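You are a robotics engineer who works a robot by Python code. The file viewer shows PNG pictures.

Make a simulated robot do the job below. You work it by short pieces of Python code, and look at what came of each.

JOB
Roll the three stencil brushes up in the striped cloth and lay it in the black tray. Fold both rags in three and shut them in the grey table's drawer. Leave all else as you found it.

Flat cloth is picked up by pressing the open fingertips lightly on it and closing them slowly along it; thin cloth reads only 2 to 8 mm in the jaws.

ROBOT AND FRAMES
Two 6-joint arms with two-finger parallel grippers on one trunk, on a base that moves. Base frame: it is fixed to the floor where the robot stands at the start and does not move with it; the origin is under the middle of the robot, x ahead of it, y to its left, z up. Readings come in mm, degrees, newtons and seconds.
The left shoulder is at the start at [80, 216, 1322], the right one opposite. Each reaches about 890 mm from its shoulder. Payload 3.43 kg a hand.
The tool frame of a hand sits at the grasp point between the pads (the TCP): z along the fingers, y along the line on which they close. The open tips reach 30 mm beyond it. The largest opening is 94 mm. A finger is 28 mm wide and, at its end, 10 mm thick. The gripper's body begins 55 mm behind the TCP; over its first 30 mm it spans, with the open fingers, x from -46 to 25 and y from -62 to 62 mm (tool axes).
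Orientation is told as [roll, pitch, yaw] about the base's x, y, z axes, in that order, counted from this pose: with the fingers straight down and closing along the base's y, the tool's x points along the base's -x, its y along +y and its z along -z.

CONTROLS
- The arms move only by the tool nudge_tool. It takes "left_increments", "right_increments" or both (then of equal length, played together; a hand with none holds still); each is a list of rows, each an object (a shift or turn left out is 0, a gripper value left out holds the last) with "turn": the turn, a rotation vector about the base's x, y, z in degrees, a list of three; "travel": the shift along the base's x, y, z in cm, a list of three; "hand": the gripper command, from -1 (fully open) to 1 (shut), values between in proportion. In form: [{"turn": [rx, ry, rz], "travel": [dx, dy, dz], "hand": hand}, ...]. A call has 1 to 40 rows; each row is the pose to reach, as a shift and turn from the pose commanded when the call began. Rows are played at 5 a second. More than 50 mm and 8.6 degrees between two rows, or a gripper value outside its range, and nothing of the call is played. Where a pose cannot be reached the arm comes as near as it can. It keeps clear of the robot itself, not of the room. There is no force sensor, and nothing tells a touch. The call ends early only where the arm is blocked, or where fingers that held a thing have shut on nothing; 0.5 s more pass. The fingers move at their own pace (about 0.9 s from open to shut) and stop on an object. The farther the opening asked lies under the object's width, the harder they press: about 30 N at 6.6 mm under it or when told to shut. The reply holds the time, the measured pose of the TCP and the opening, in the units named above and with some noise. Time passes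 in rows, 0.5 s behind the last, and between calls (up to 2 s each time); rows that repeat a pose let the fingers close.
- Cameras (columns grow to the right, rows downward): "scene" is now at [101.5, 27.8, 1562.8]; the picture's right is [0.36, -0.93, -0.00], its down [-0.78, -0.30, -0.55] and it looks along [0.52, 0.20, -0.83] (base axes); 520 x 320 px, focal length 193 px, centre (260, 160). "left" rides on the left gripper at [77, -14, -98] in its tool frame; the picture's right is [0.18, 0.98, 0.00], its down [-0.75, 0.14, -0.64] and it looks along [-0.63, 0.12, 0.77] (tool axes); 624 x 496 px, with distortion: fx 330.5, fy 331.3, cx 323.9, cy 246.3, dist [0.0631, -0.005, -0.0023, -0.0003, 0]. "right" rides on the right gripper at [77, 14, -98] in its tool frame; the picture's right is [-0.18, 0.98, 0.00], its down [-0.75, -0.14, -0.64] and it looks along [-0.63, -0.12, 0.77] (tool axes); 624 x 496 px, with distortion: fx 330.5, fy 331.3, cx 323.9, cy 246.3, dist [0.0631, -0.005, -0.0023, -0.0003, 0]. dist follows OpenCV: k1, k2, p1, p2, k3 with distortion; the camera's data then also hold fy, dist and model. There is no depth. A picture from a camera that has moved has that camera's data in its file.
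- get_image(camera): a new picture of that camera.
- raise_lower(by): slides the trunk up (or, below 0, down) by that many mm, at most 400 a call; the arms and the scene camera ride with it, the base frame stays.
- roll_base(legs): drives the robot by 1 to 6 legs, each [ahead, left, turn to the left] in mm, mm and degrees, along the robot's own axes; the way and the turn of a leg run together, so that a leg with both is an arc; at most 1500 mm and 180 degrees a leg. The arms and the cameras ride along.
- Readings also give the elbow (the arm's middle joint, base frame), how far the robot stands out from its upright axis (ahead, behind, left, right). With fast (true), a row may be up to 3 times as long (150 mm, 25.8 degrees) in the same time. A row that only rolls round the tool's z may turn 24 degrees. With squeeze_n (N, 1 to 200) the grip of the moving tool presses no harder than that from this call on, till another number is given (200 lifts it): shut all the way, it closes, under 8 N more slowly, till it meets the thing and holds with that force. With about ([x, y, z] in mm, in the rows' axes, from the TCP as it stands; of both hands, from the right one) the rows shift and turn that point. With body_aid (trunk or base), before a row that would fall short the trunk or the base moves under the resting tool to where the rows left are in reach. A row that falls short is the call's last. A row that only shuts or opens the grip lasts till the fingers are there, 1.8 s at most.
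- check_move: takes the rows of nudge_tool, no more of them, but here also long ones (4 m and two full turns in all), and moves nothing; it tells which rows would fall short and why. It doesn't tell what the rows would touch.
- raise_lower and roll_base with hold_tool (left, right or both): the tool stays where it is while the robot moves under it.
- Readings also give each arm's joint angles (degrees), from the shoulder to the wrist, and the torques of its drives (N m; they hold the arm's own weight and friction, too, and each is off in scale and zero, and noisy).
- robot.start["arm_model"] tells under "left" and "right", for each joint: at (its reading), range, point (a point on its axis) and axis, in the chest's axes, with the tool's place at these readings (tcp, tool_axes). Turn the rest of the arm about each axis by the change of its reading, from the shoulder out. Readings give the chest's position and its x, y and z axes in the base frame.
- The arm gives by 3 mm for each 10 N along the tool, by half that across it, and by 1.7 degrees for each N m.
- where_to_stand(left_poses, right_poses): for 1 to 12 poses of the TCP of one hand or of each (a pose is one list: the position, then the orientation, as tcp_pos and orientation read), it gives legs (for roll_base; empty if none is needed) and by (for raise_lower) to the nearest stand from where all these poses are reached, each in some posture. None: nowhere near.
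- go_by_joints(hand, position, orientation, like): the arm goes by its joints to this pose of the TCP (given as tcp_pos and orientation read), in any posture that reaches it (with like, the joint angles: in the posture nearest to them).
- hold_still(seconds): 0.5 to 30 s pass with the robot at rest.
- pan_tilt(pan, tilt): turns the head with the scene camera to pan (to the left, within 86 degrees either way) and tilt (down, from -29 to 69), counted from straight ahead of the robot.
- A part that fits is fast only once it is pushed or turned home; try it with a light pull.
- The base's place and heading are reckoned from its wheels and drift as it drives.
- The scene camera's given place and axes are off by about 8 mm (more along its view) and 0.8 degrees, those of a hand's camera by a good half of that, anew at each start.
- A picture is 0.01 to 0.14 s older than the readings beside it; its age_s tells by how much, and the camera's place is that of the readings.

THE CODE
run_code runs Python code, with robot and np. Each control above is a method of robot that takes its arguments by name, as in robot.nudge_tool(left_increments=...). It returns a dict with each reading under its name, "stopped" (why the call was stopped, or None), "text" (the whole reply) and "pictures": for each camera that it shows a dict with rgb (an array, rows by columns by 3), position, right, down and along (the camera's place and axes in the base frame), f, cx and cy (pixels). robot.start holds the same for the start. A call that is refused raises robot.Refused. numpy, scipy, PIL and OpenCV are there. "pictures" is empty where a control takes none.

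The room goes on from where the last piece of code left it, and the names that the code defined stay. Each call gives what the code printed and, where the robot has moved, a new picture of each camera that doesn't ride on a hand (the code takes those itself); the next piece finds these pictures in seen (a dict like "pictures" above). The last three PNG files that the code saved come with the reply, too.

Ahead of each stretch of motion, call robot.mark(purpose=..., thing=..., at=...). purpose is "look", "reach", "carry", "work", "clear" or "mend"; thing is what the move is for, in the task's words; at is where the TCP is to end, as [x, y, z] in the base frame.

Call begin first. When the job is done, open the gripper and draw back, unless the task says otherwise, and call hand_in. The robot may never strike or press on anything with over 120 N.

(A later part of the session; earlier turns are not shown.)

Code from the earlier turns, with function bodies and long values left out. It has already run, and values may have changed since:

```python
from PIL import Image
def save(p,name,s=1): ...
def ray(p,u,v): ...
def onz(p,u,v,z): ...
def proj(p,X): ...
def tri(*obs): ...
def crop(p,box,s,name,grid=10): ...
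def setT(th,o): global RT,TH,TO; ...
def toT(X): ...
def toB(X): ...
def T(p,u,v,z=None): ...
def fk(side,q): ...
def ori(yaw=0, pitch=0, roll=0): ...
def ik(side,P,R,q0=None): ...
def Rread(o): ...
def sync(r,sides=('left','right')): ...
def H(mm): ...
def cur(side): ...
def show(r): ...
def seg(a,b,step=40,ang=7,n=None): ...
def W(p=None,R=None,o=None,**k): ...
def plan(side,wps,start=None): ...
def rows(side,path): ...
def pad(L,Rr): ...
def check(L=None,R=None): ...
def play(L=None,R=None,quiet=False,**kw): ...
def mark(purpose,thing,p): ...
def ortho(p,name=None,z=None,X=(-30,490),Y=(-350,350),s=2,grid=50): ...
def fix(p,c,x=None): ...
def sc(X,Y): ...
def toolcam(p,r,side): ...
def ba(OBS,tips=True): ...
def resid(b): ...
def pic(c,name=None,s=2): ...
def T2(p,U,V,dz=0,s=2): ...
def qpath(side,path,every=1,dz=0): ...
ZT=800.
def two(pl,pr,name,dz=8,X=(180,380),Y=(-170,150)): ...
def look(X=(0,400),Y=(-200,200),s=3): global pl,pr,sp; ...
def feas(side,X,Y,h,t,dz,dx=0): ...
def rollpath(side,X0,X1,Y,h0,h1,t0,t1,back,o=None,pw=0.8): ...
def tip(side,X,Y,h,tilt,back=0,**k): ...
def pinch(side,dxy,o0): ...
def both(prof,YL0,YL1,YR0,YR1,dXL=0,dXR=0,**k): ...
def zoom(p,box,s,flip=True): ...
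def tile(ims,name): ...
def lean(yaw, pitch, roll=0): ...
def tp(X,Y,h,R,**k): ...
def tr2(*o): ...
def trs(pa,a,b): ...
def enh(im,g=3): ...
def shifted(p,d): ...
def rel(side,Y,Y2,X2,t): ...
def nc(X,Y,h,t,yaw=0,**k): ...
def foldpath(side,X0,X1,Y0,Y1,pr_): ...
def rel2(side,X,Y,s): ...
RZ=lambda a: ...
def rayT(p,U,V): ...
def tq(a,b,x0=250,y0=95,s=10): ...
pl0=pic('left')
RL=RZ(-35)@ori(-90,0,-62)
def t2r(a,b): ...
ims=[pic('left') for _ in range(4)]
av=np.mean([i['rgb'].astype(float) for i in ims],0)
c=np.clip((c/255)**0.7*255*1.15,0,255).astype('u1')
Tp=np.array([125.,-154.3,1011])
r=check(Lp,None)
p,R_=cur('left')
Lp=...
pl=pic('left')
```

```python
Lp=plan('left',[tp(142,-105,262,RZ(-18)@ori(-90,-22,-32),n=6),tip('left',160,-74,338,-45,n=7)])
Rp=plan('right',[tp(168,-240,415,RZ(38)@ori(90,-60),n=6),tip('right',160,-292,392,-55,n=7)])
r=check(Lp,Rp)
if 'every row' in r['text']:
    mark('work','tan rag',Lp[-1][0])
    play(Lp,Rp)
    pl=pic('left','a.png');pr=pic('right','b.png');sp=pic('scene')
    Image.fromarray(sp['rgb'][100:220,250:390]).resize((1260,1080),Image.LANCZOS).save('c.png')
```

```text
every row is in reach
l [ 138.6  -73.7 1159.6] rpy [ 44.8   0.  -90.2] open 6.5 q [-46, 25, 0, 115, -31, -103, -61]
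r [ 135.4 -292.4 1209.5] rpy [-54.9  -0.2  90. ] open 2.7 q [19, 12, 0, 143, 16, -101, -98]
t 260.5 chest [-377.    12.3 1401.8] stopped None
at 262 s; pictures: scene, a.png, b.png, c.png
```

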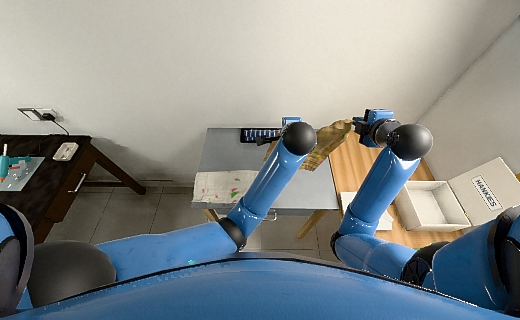

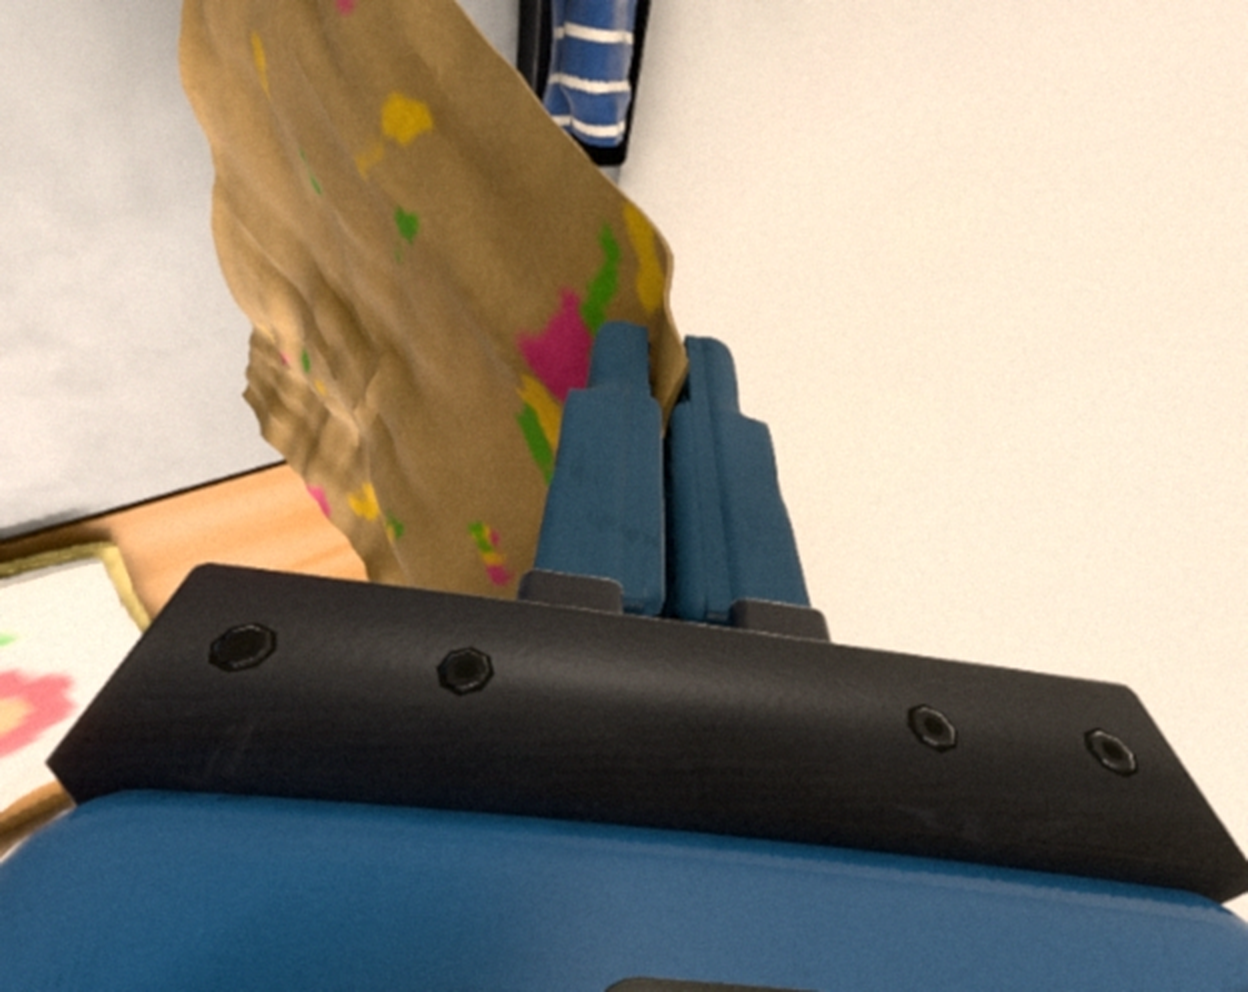

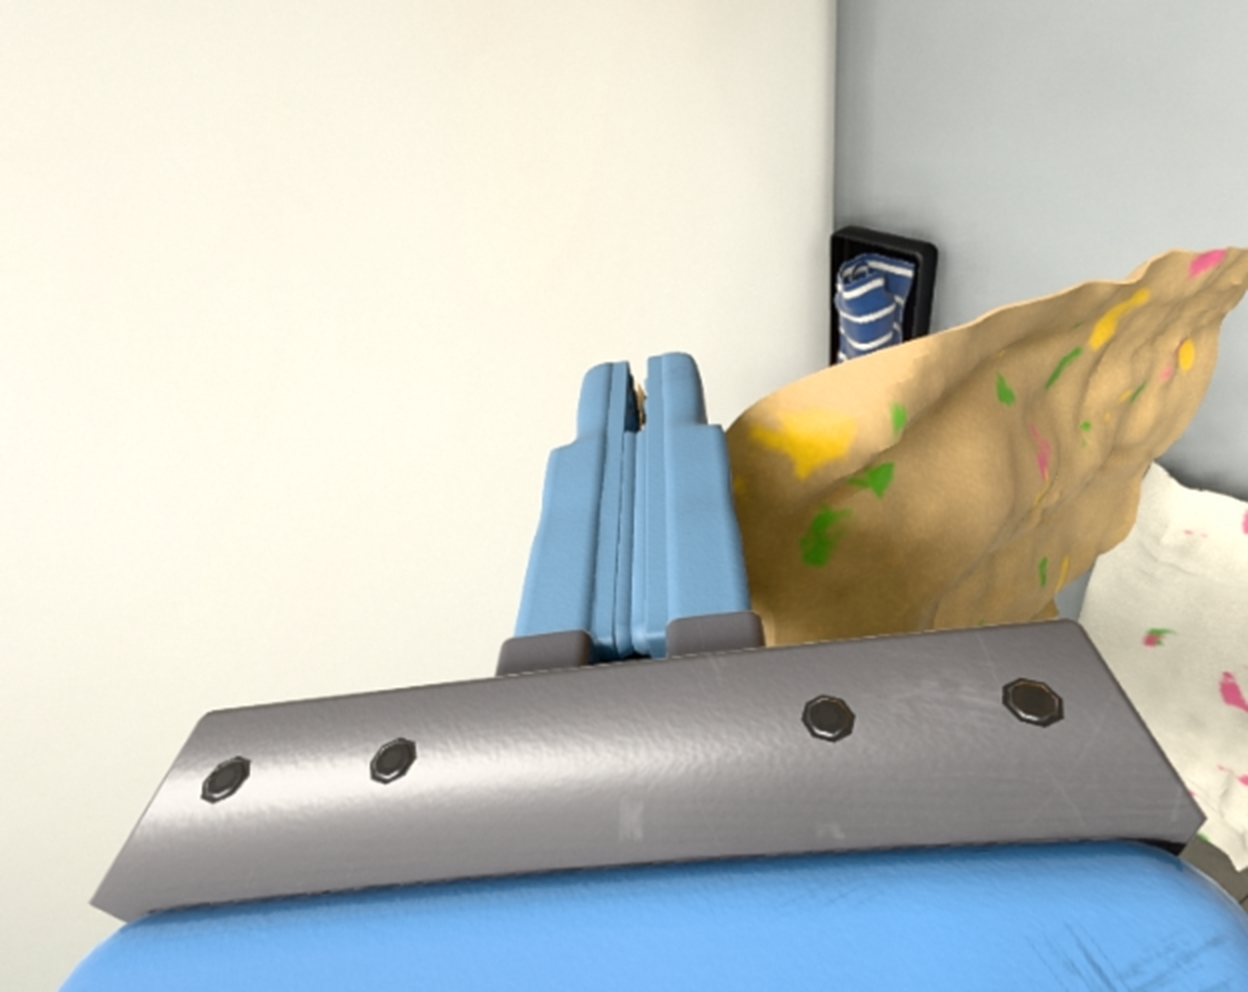

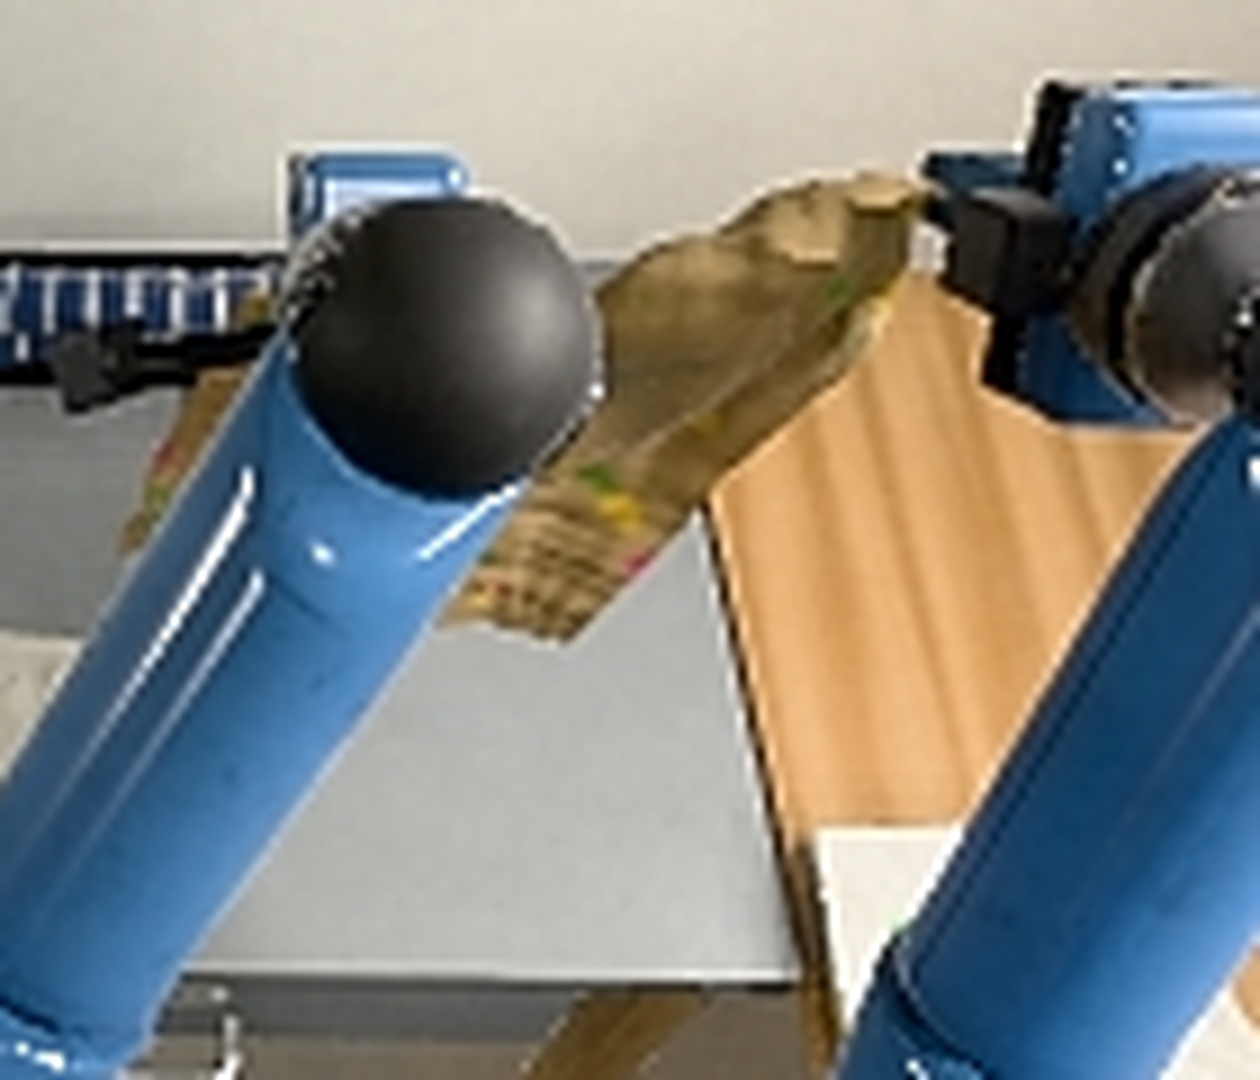

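```python
def tqs(p,a,b,x0=250,y0=100,s=9): return trs(p,a,(x0+b[0]/s-.5,y0+b[1]/s-.5))
print('P2',tqs(pl,(243,395),(565,643)))
print('pink edge',tqs(pl,(318,497),(635,567)),tr2((pl,318,497),(pr,1207,262)))
print('yellow',tqs(pl,(363,502),(618,508)),tr2((pl,363,502),(pr,1118,317)))
print('P3?',tqs(pr,(1057,615),(120,555)))
print('left pink',tqs(pl,(345,4),(163,455)))
print('green L',tr2((pl,406,224),(pr,1043,571)))
sp=pic('scene')
Image.fromarray(sp['rgb'][100:200,240:380]).resize((1260,900),Image.LANCZOS).save('c.png')
Image.fromarray(pr['rgb'][100:330,340:624]).resize((1136,920),Image.BICUBIC).save('b.png')
Image.fromarray(pl['rgb'][0:310,70:380]).resize((1085,1085),Image.BICUBIC).save('a.png')
```

```text
P2 (array([ 148.1, -221.8,  883.4]), [0.9, 0.9])
pink edge (array([ 149.5, -238.1,  955.4]), [1.5, 1.5]) (array([ 148.9, -237.7,  956.9]), [1.5, 1.5])
yellow (array([ 159.3, -223. ,  986.7]), [0.6, 0.6]) (array([ 159.4, -225. ,  983.9]), [0.5, 0.5])
P3? (array([164. ,   1.2, 937. ]), [1.1, 1.1])
left pink (array([ 120.7,  -16.6, 1087.6]), [4.1, 4.1])
green L (array([ 164.8,  -91.5, 1000.2]), [12.4, 12.4])
at 262 s; pictures: c.png, b.png, a.png
```

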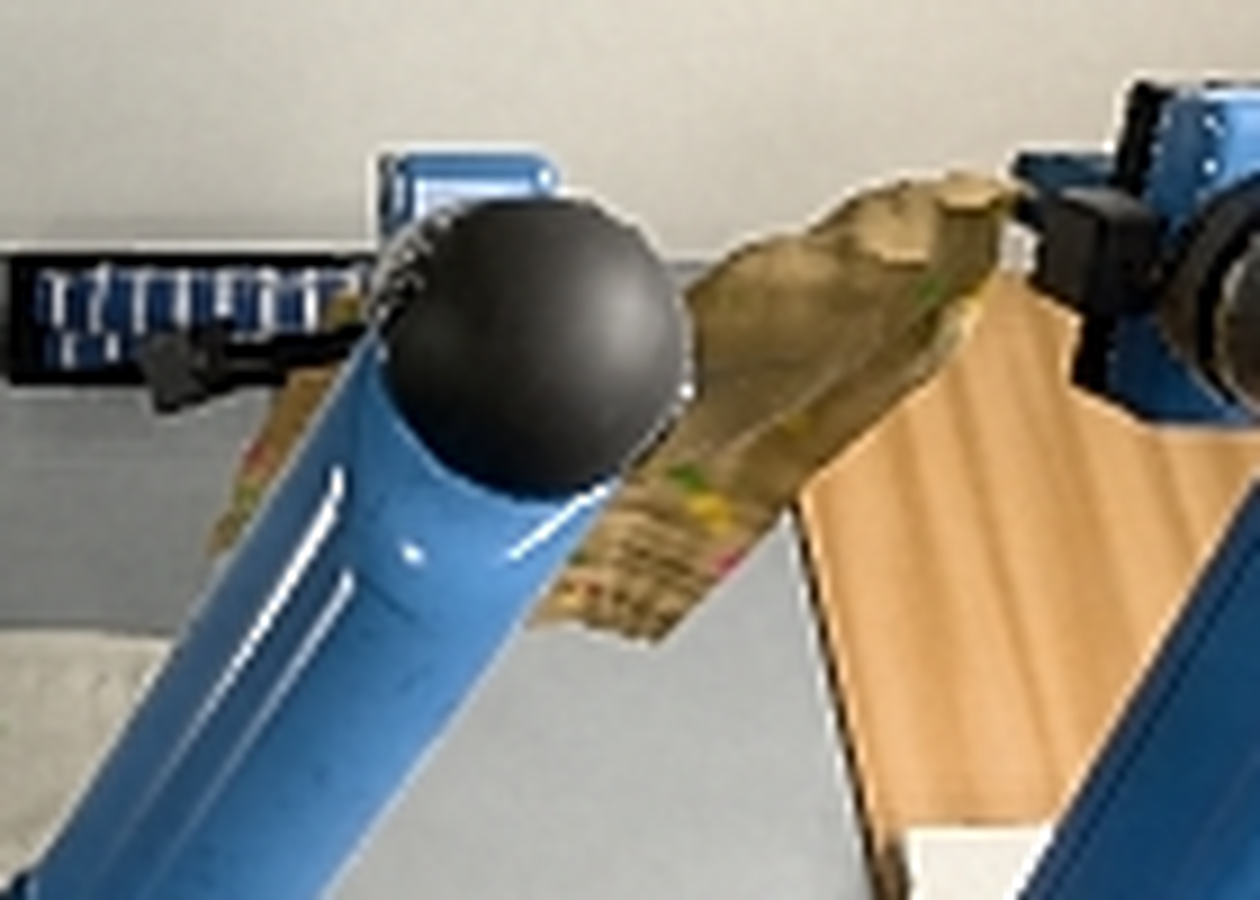

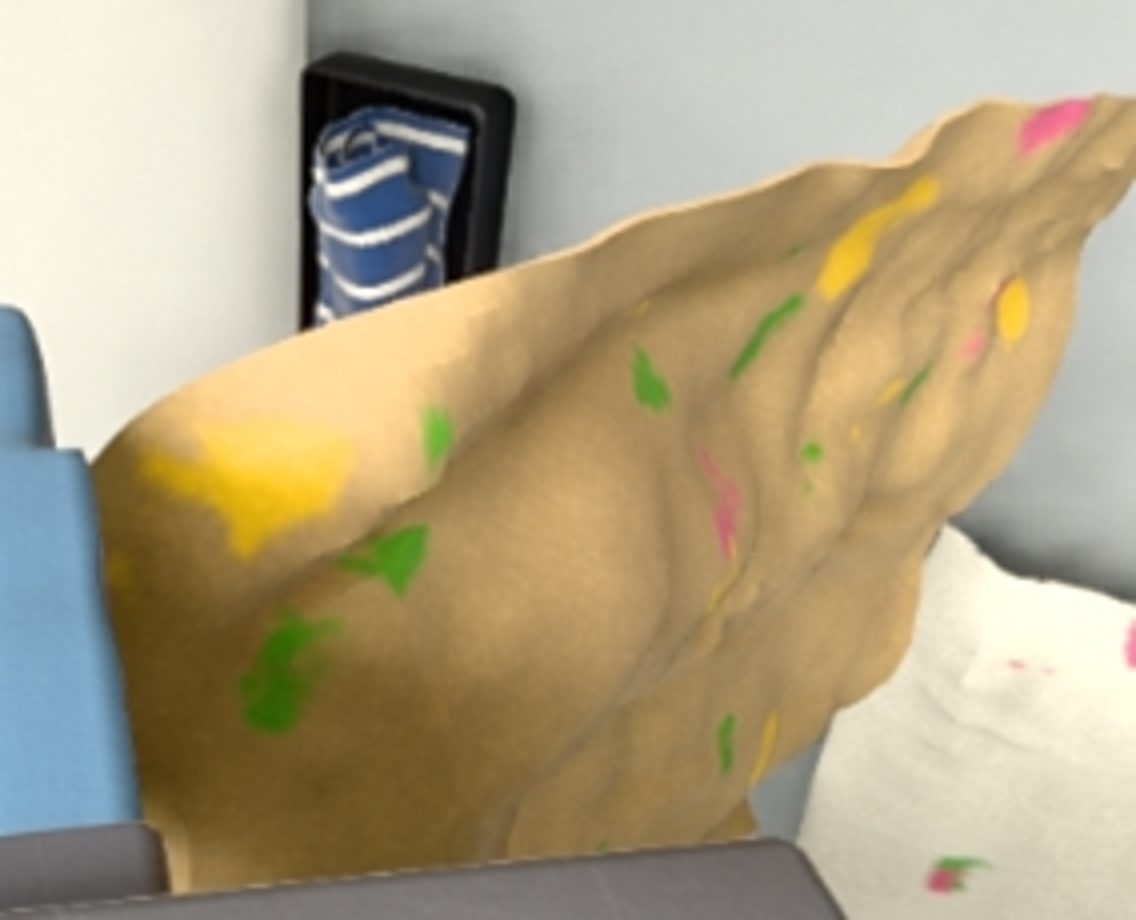

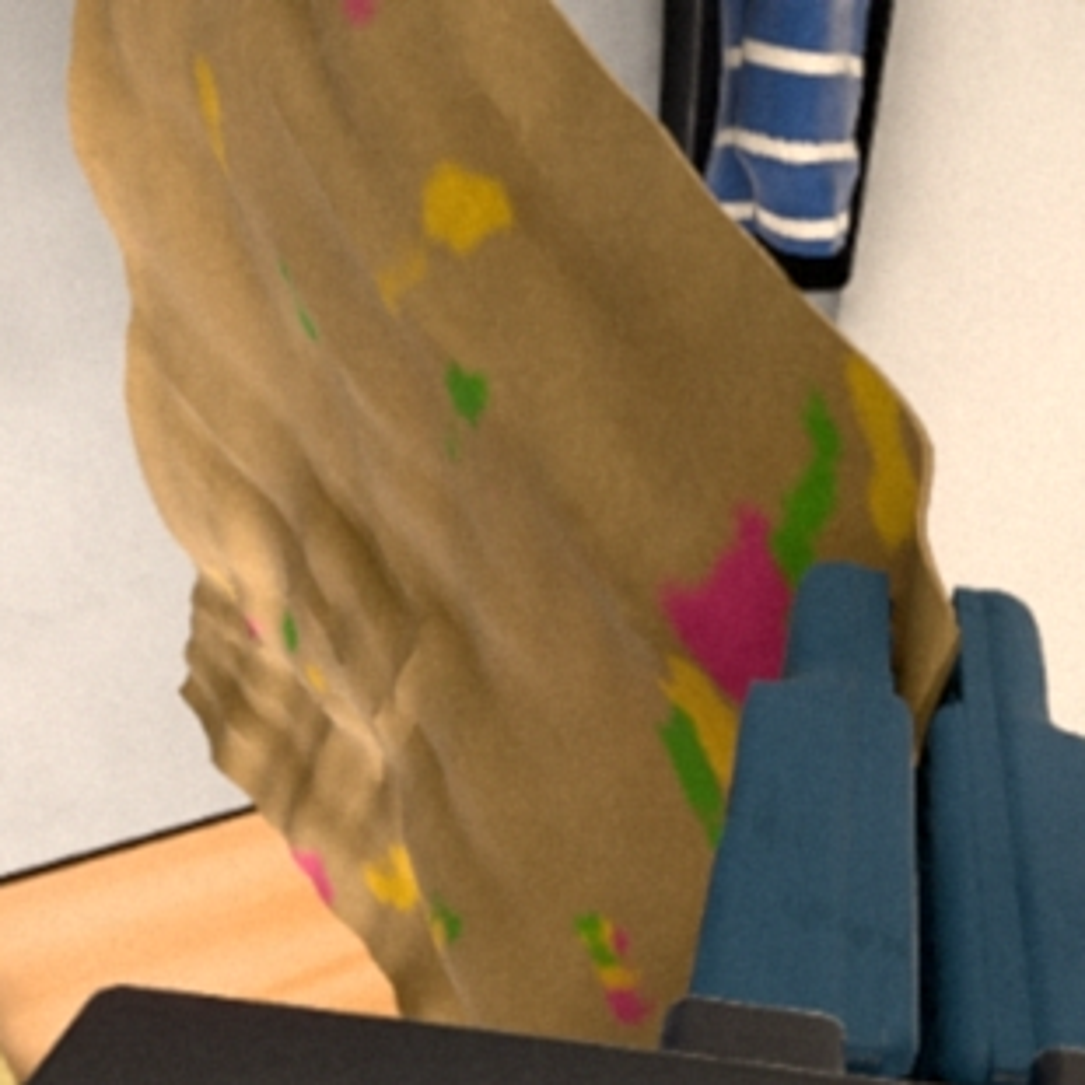

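```python
prof=[(152,378,-53),(142,358,-51),(134,338,-49),(136,320,-47),(160,304,-45),(186,285,-43),(212,262,-41),(238,238,-39),(262,216,-37)]
dh=[75,95,103,103,103,103,103,103,103];yl=[-78,-84,-86,-86,-86,-86,-86,-86,-86]
Lp=plan('left',[tip('left',X,yl[i],h-dh[i],t+8 if i<4 else max(t+8,-35),n=1) for i,(X,h,t) in enumerate(prof)])
Rp=plan('right',[tip('right',X,-292,h,t,n=1) for X,h,t in prof])
r=check(Lp,Rp)
if 'every row' in r['text']:
    mark('work','tan rag',Rp[-1][0])
    play(Lp,Rp)
    look(X=(0,400),Y=(-400,0))
```

```text
every row is in reach
l [248.4 -85.7 938.2] rpy [ 29.    0.3 -90.2] open 6.5 q [-36, 33, 0, 64, -17, -73, -54]
r [ 244.9 -292.4 1040.7] rpy [-36.8  -0.2  90.1] open 2.7 q [13, 17, 0, 106, 8, -86, -100]
t 264.7 chest [-376.9   12.5 1401.8] stopped None
at 265 s; pictures: scene, a.png, b.png, c.png
```

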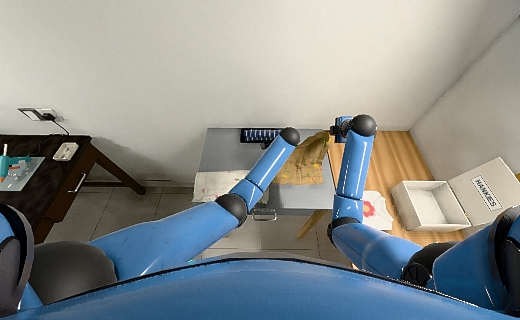

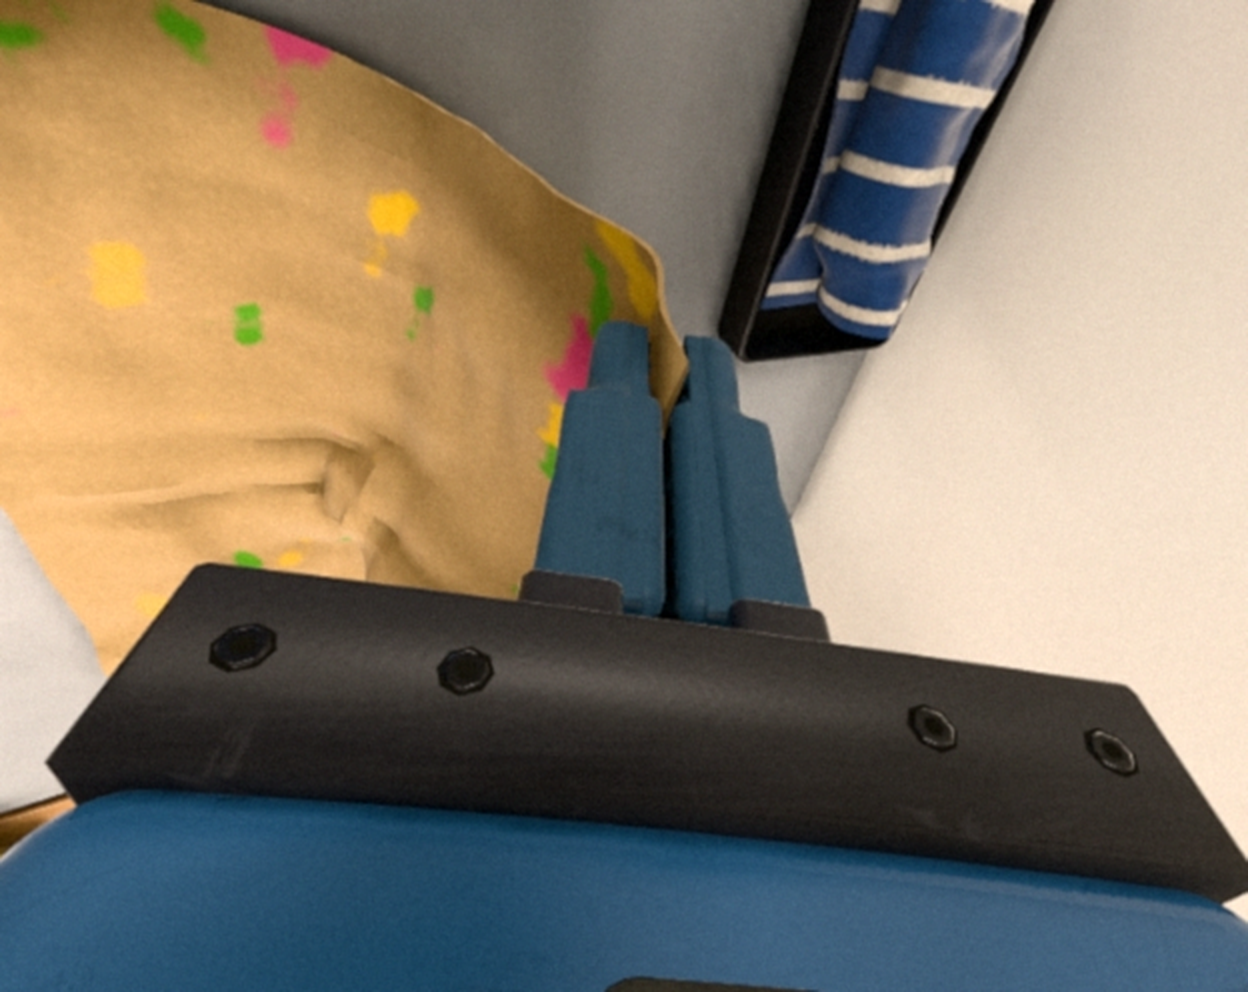

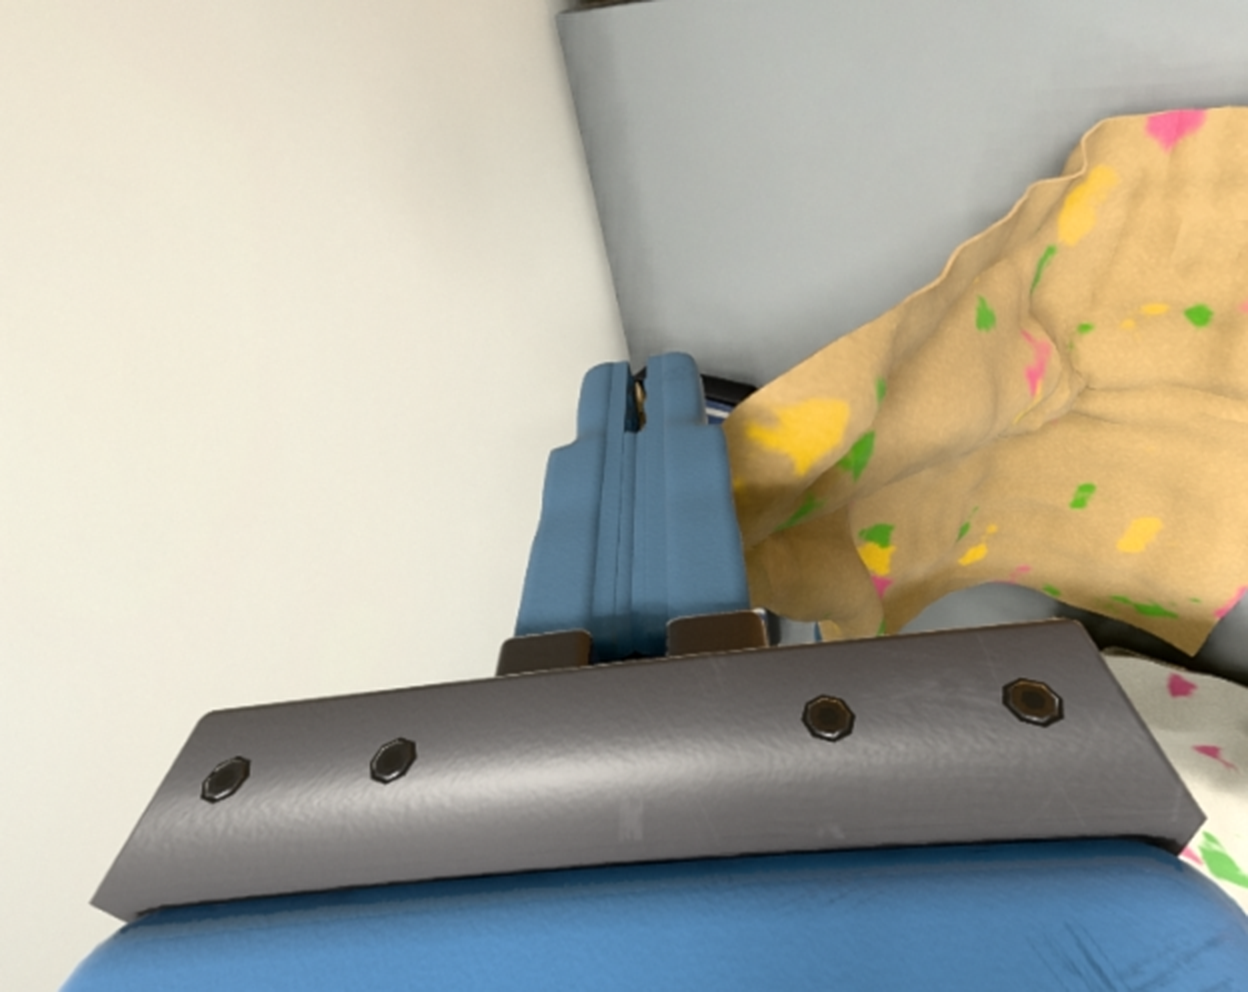

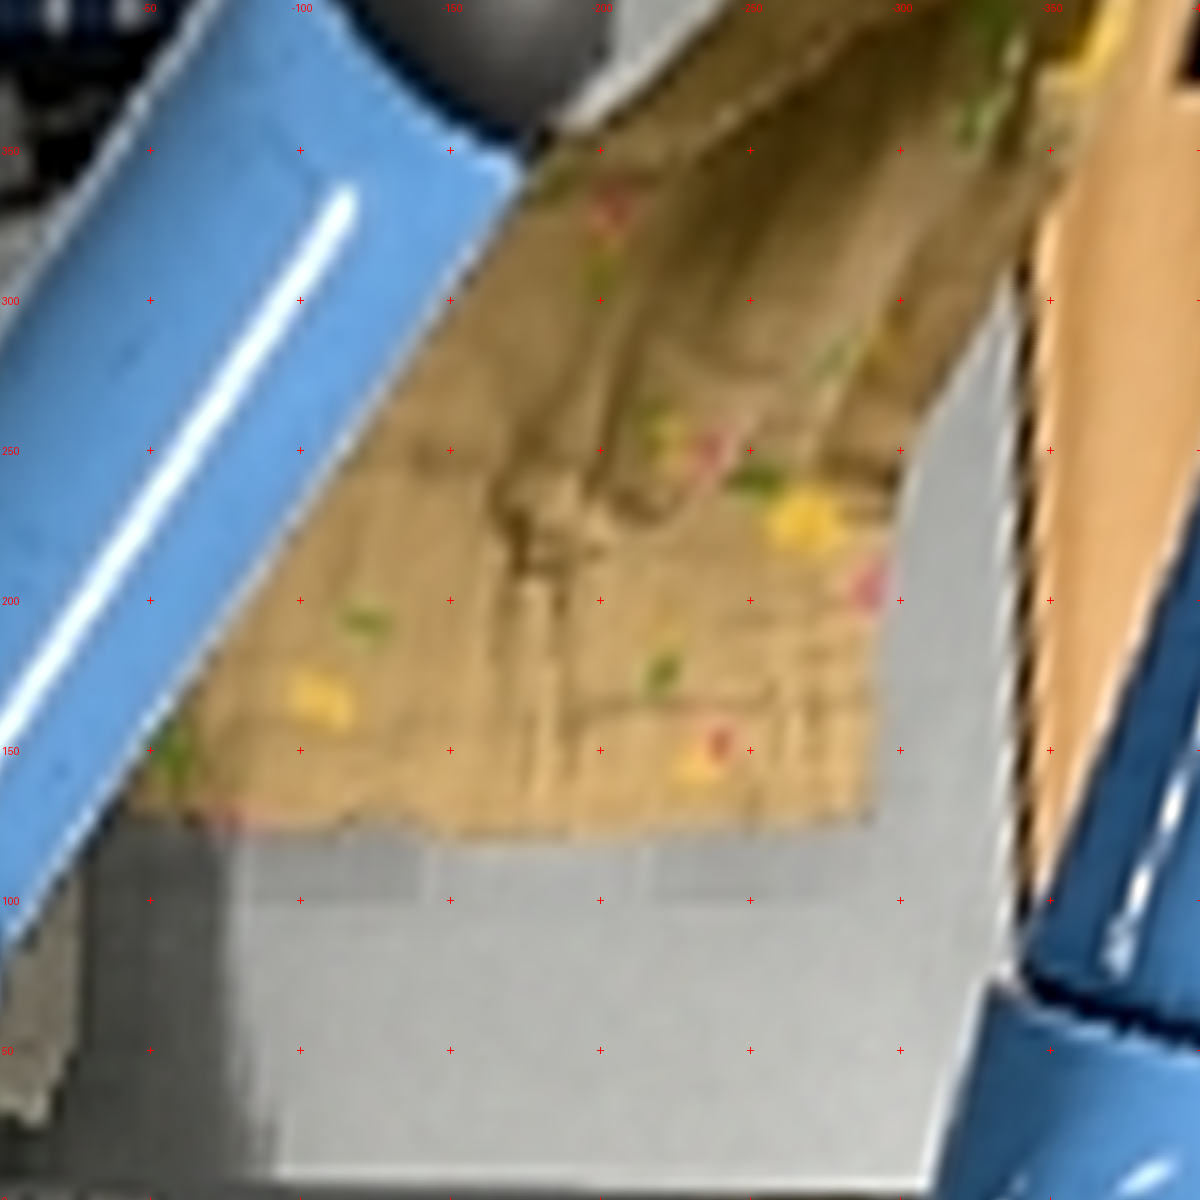

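```python
th=[90,78,66,54,42,31,21,13]
yl=[-70,-63,-62,-62,-62,-62,-62,-62]
k=[1,.99,.98,.975,.97,.97,.97,.975]
Lp=plan('left',[tip('left',238-107*kk*np.cos(np.radians(a)),y,4+107*kk*np.sin(np.radians(a)),-29,n=1) for a,y,kk in zip(th,yl,k)])
Rp=plan('right',[tip('right',238-204*kk*np.cos(np.radians(a)),-290,4+204*kk*np.sin(np.radians(a)),-36+i*.7,n=1) for i,(a,kk) in enumerate(zip(th,k))])
r=check(Lp,Rp)
if 'every row' in r['text']:
    mark('work','tan rag',Rp[-1][0])
    play(Lp,Rp)
    look(X=(-30,370),Y=(-400,0))
```

```text
every row is in reach
l [121.8 -61.5 853.6] rpy [ 29.    0.3 -90.2] open 6.5 q [-42, 12, 0, 80, -20, -71, -45]
r [  29.6 -290.2  875.1] rpy [-31.   -0.3  89.8] open 2.7 q [22, -19, 0, 116, 12, -69, -113]
t 267.4 chest [-376.9   12.6 1401.8] stopped None
at 267 s; pictures: scene, a.png, b.png, c.png
```

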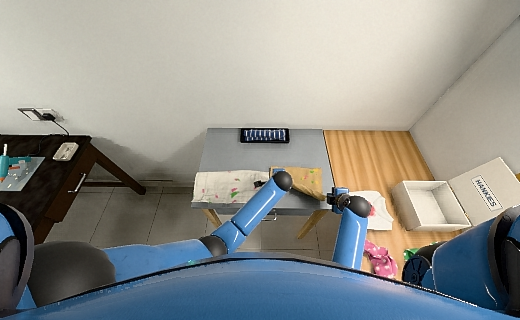

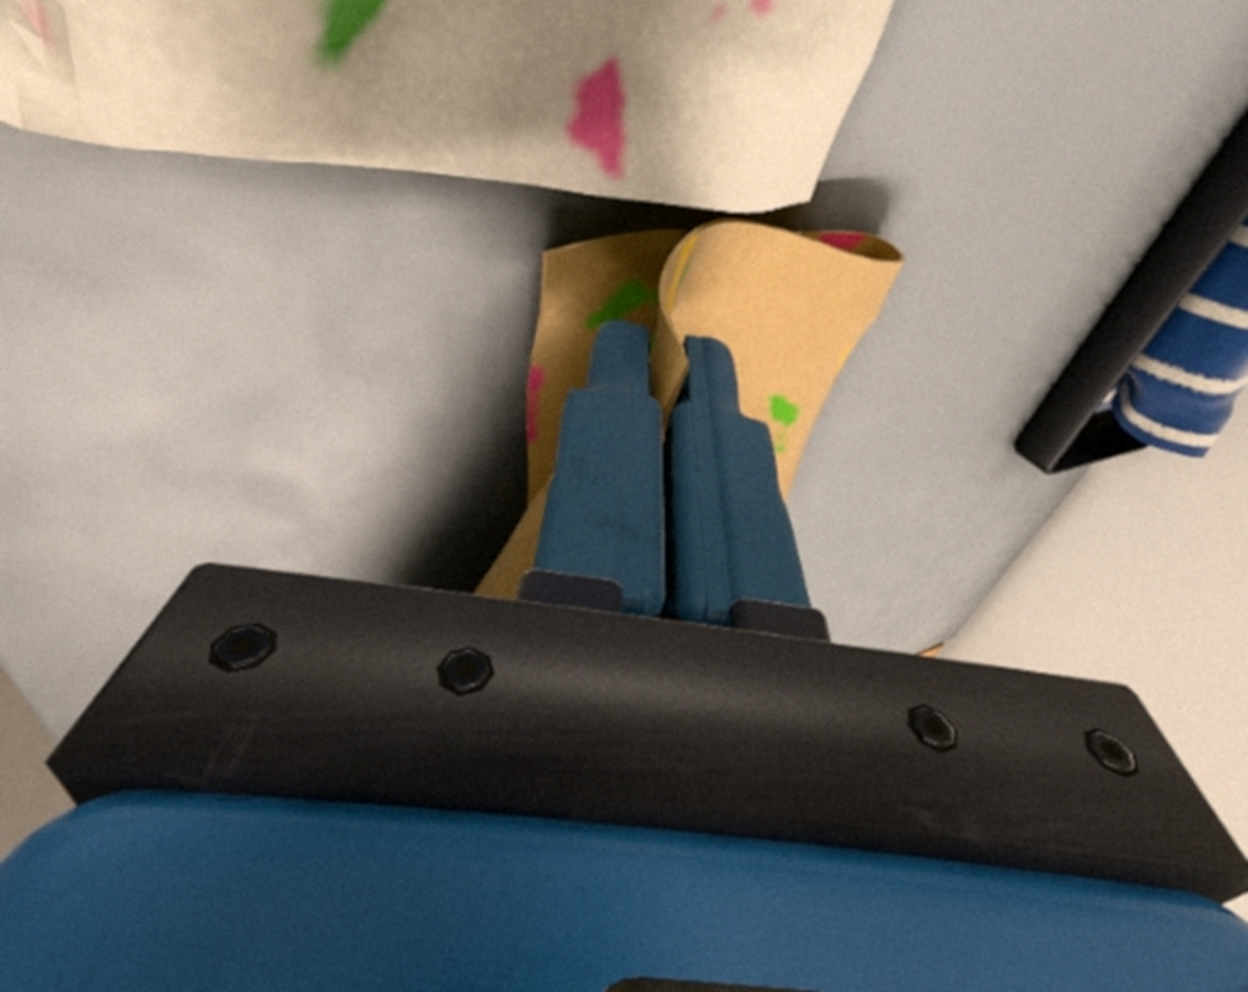

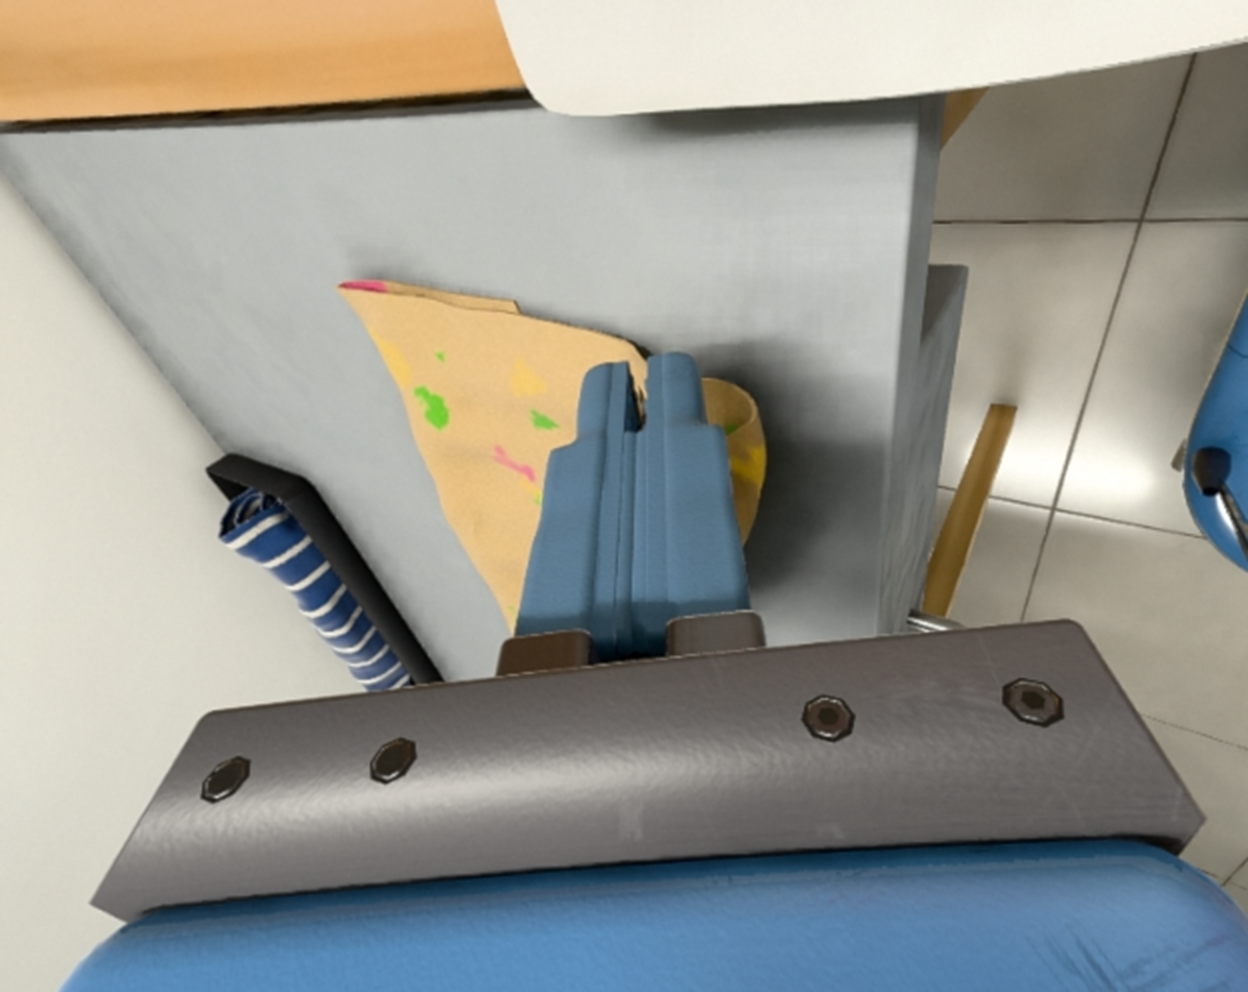

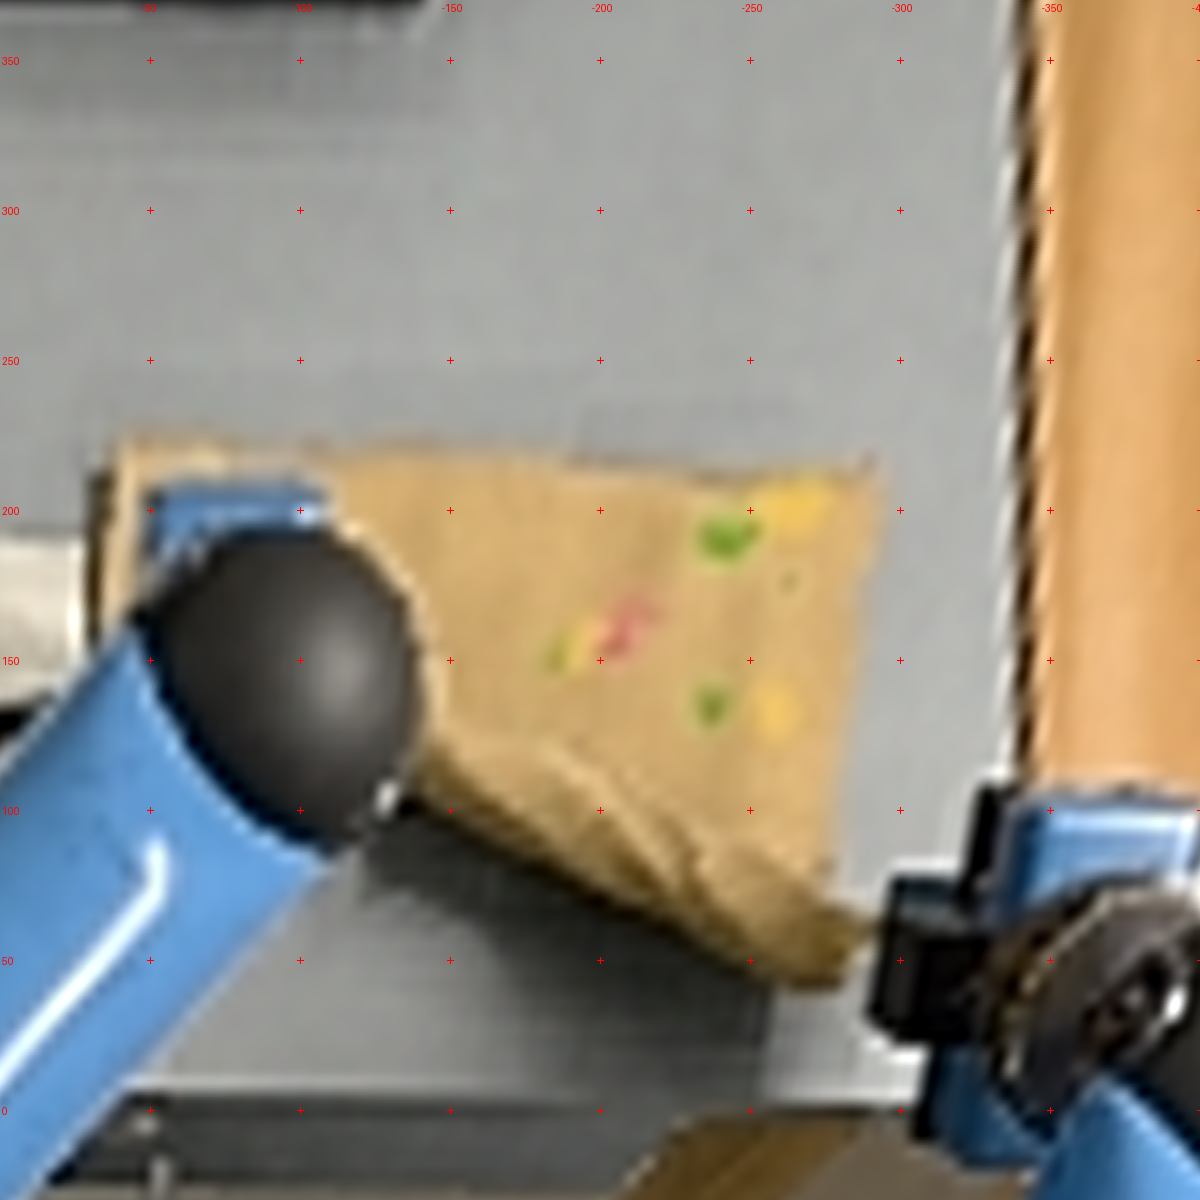

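```python
print('L Acorner',T2(pl,543,252,2),'L fold',T2(pl,903,258,6))
print('R Acorner',T2(pr,515,300,2),'R fold',T2(pr,339,287,5))
a=ortho(pl,None,z=ZT+3,X=(60,260),Y=(-160,0),s=4,grid=20);b=ortho(pr,None,z=ZT+3,X=(20,260),Y=(-320,-140),s=4,grid=20)
im=Image.new('RGB',(a.width+b.width,b.height));im.paste(a,(0,0));im.paste(b,(a.width,0));im.save('a.png')
ims=[pic('scene') for _ in range(6)]
avg=dict(ims[0]);avg['rgb']=np.mean([i['rgb'].astype(float) for i in ims],0).round().astype('u1')
Image.fromarray(avg['rgb'][160:212,262:340]).resize((1248,832),Image.LANCZOS).save('b.png')
```

```text
L Acorner [118.6 -42.1 802. ] L fold [225.2 -43.9 806. ]
R Acorner [ 125.3 -289.2  802. ] R fold [ 214.  -288.4  805. ]
at 267 s; pictures: a.png, b.png
```

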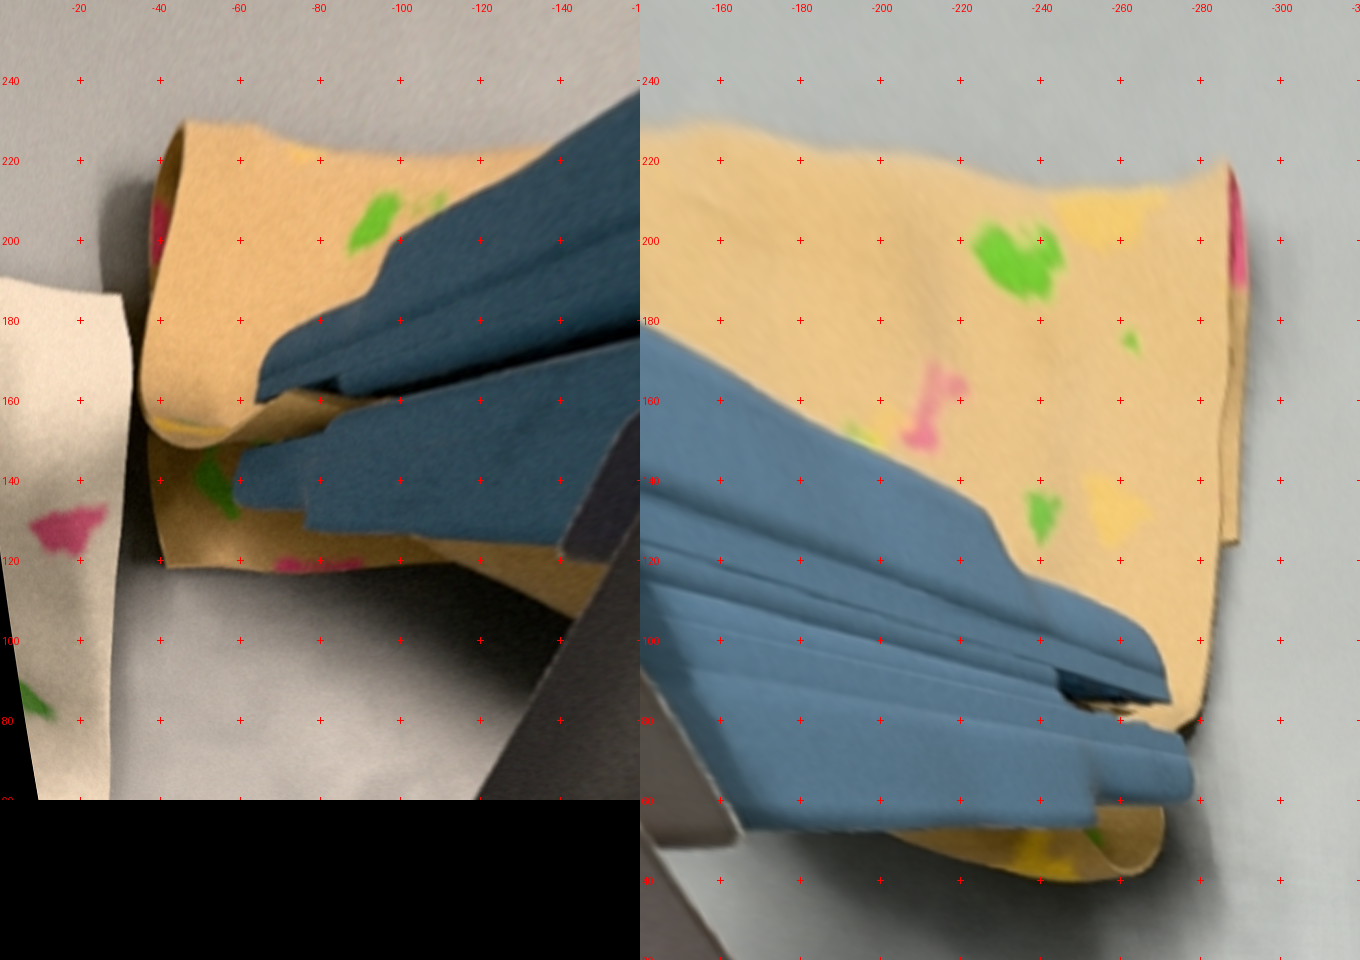

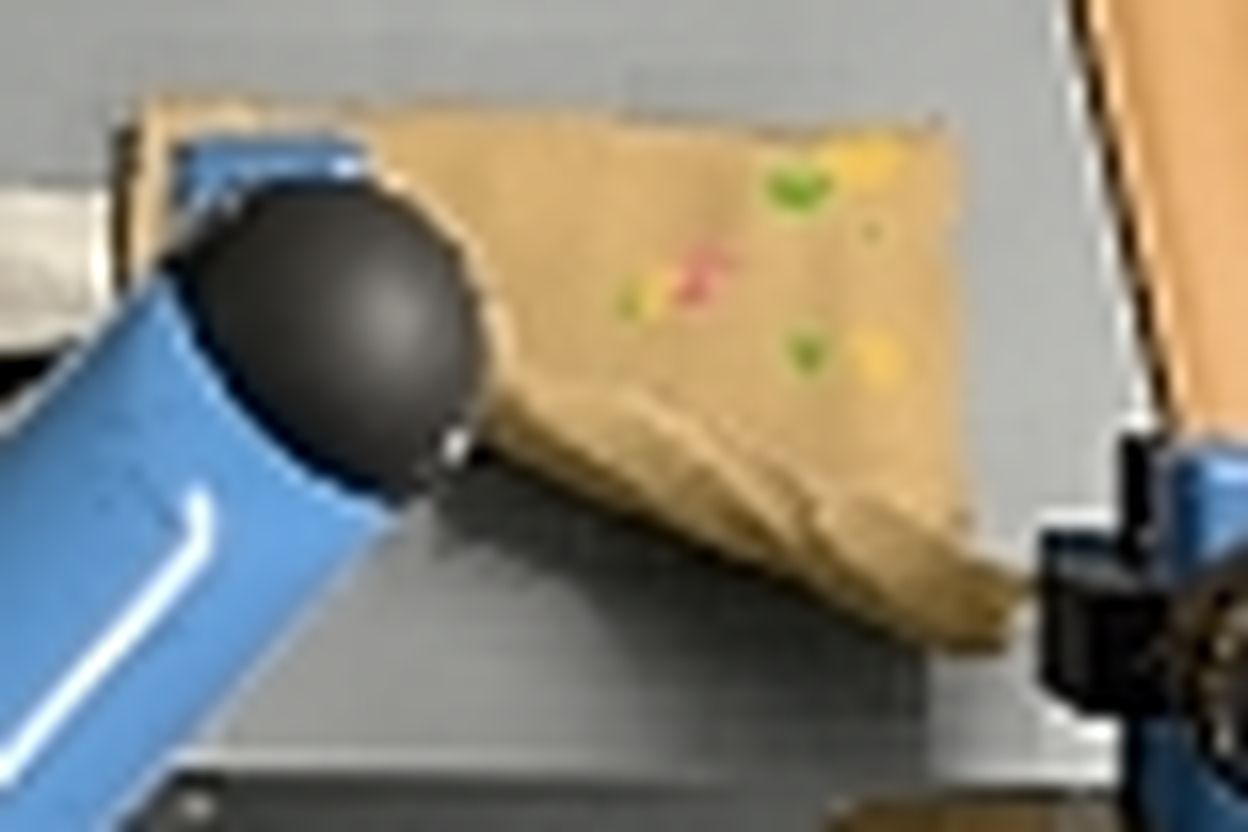

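```python
Lp=plan('left',[tip('left',134,-62,22,-27,o=24,n=1),tip('left',132,-62,26,-24,o=44,n=1),tip('left',128,-62,45,-18,o=50,n=1),tip('left',126,-66,72,-10,n=2),tip('left',126,-72,88,-4,n=1)])
r=check(Lp,None)
if 'every row' in r['text']:
    mark('mend','tan rag',Lp[-1][0])
    play(Lp,None)
    look(X=(-30,370),Y=(-400,0))
```

```text
every row is in reach
l [124.4 -72.1 918.3] rpy [  3.9  -0.1 -90.3] open 50.2 q [-37, 25, 0, 77, -2, -99, -54]
r [  29.6 -290.3  875. ] rpy [-31.   -0.3  89.8] open 2.7 q [22, -19, 0, 116, 12, -69, -113]
t 269.2 chest [-376.8   12.5 1401.8] stopped None
at 269 s; pictures: scene, a.png, b.png, c.png
```

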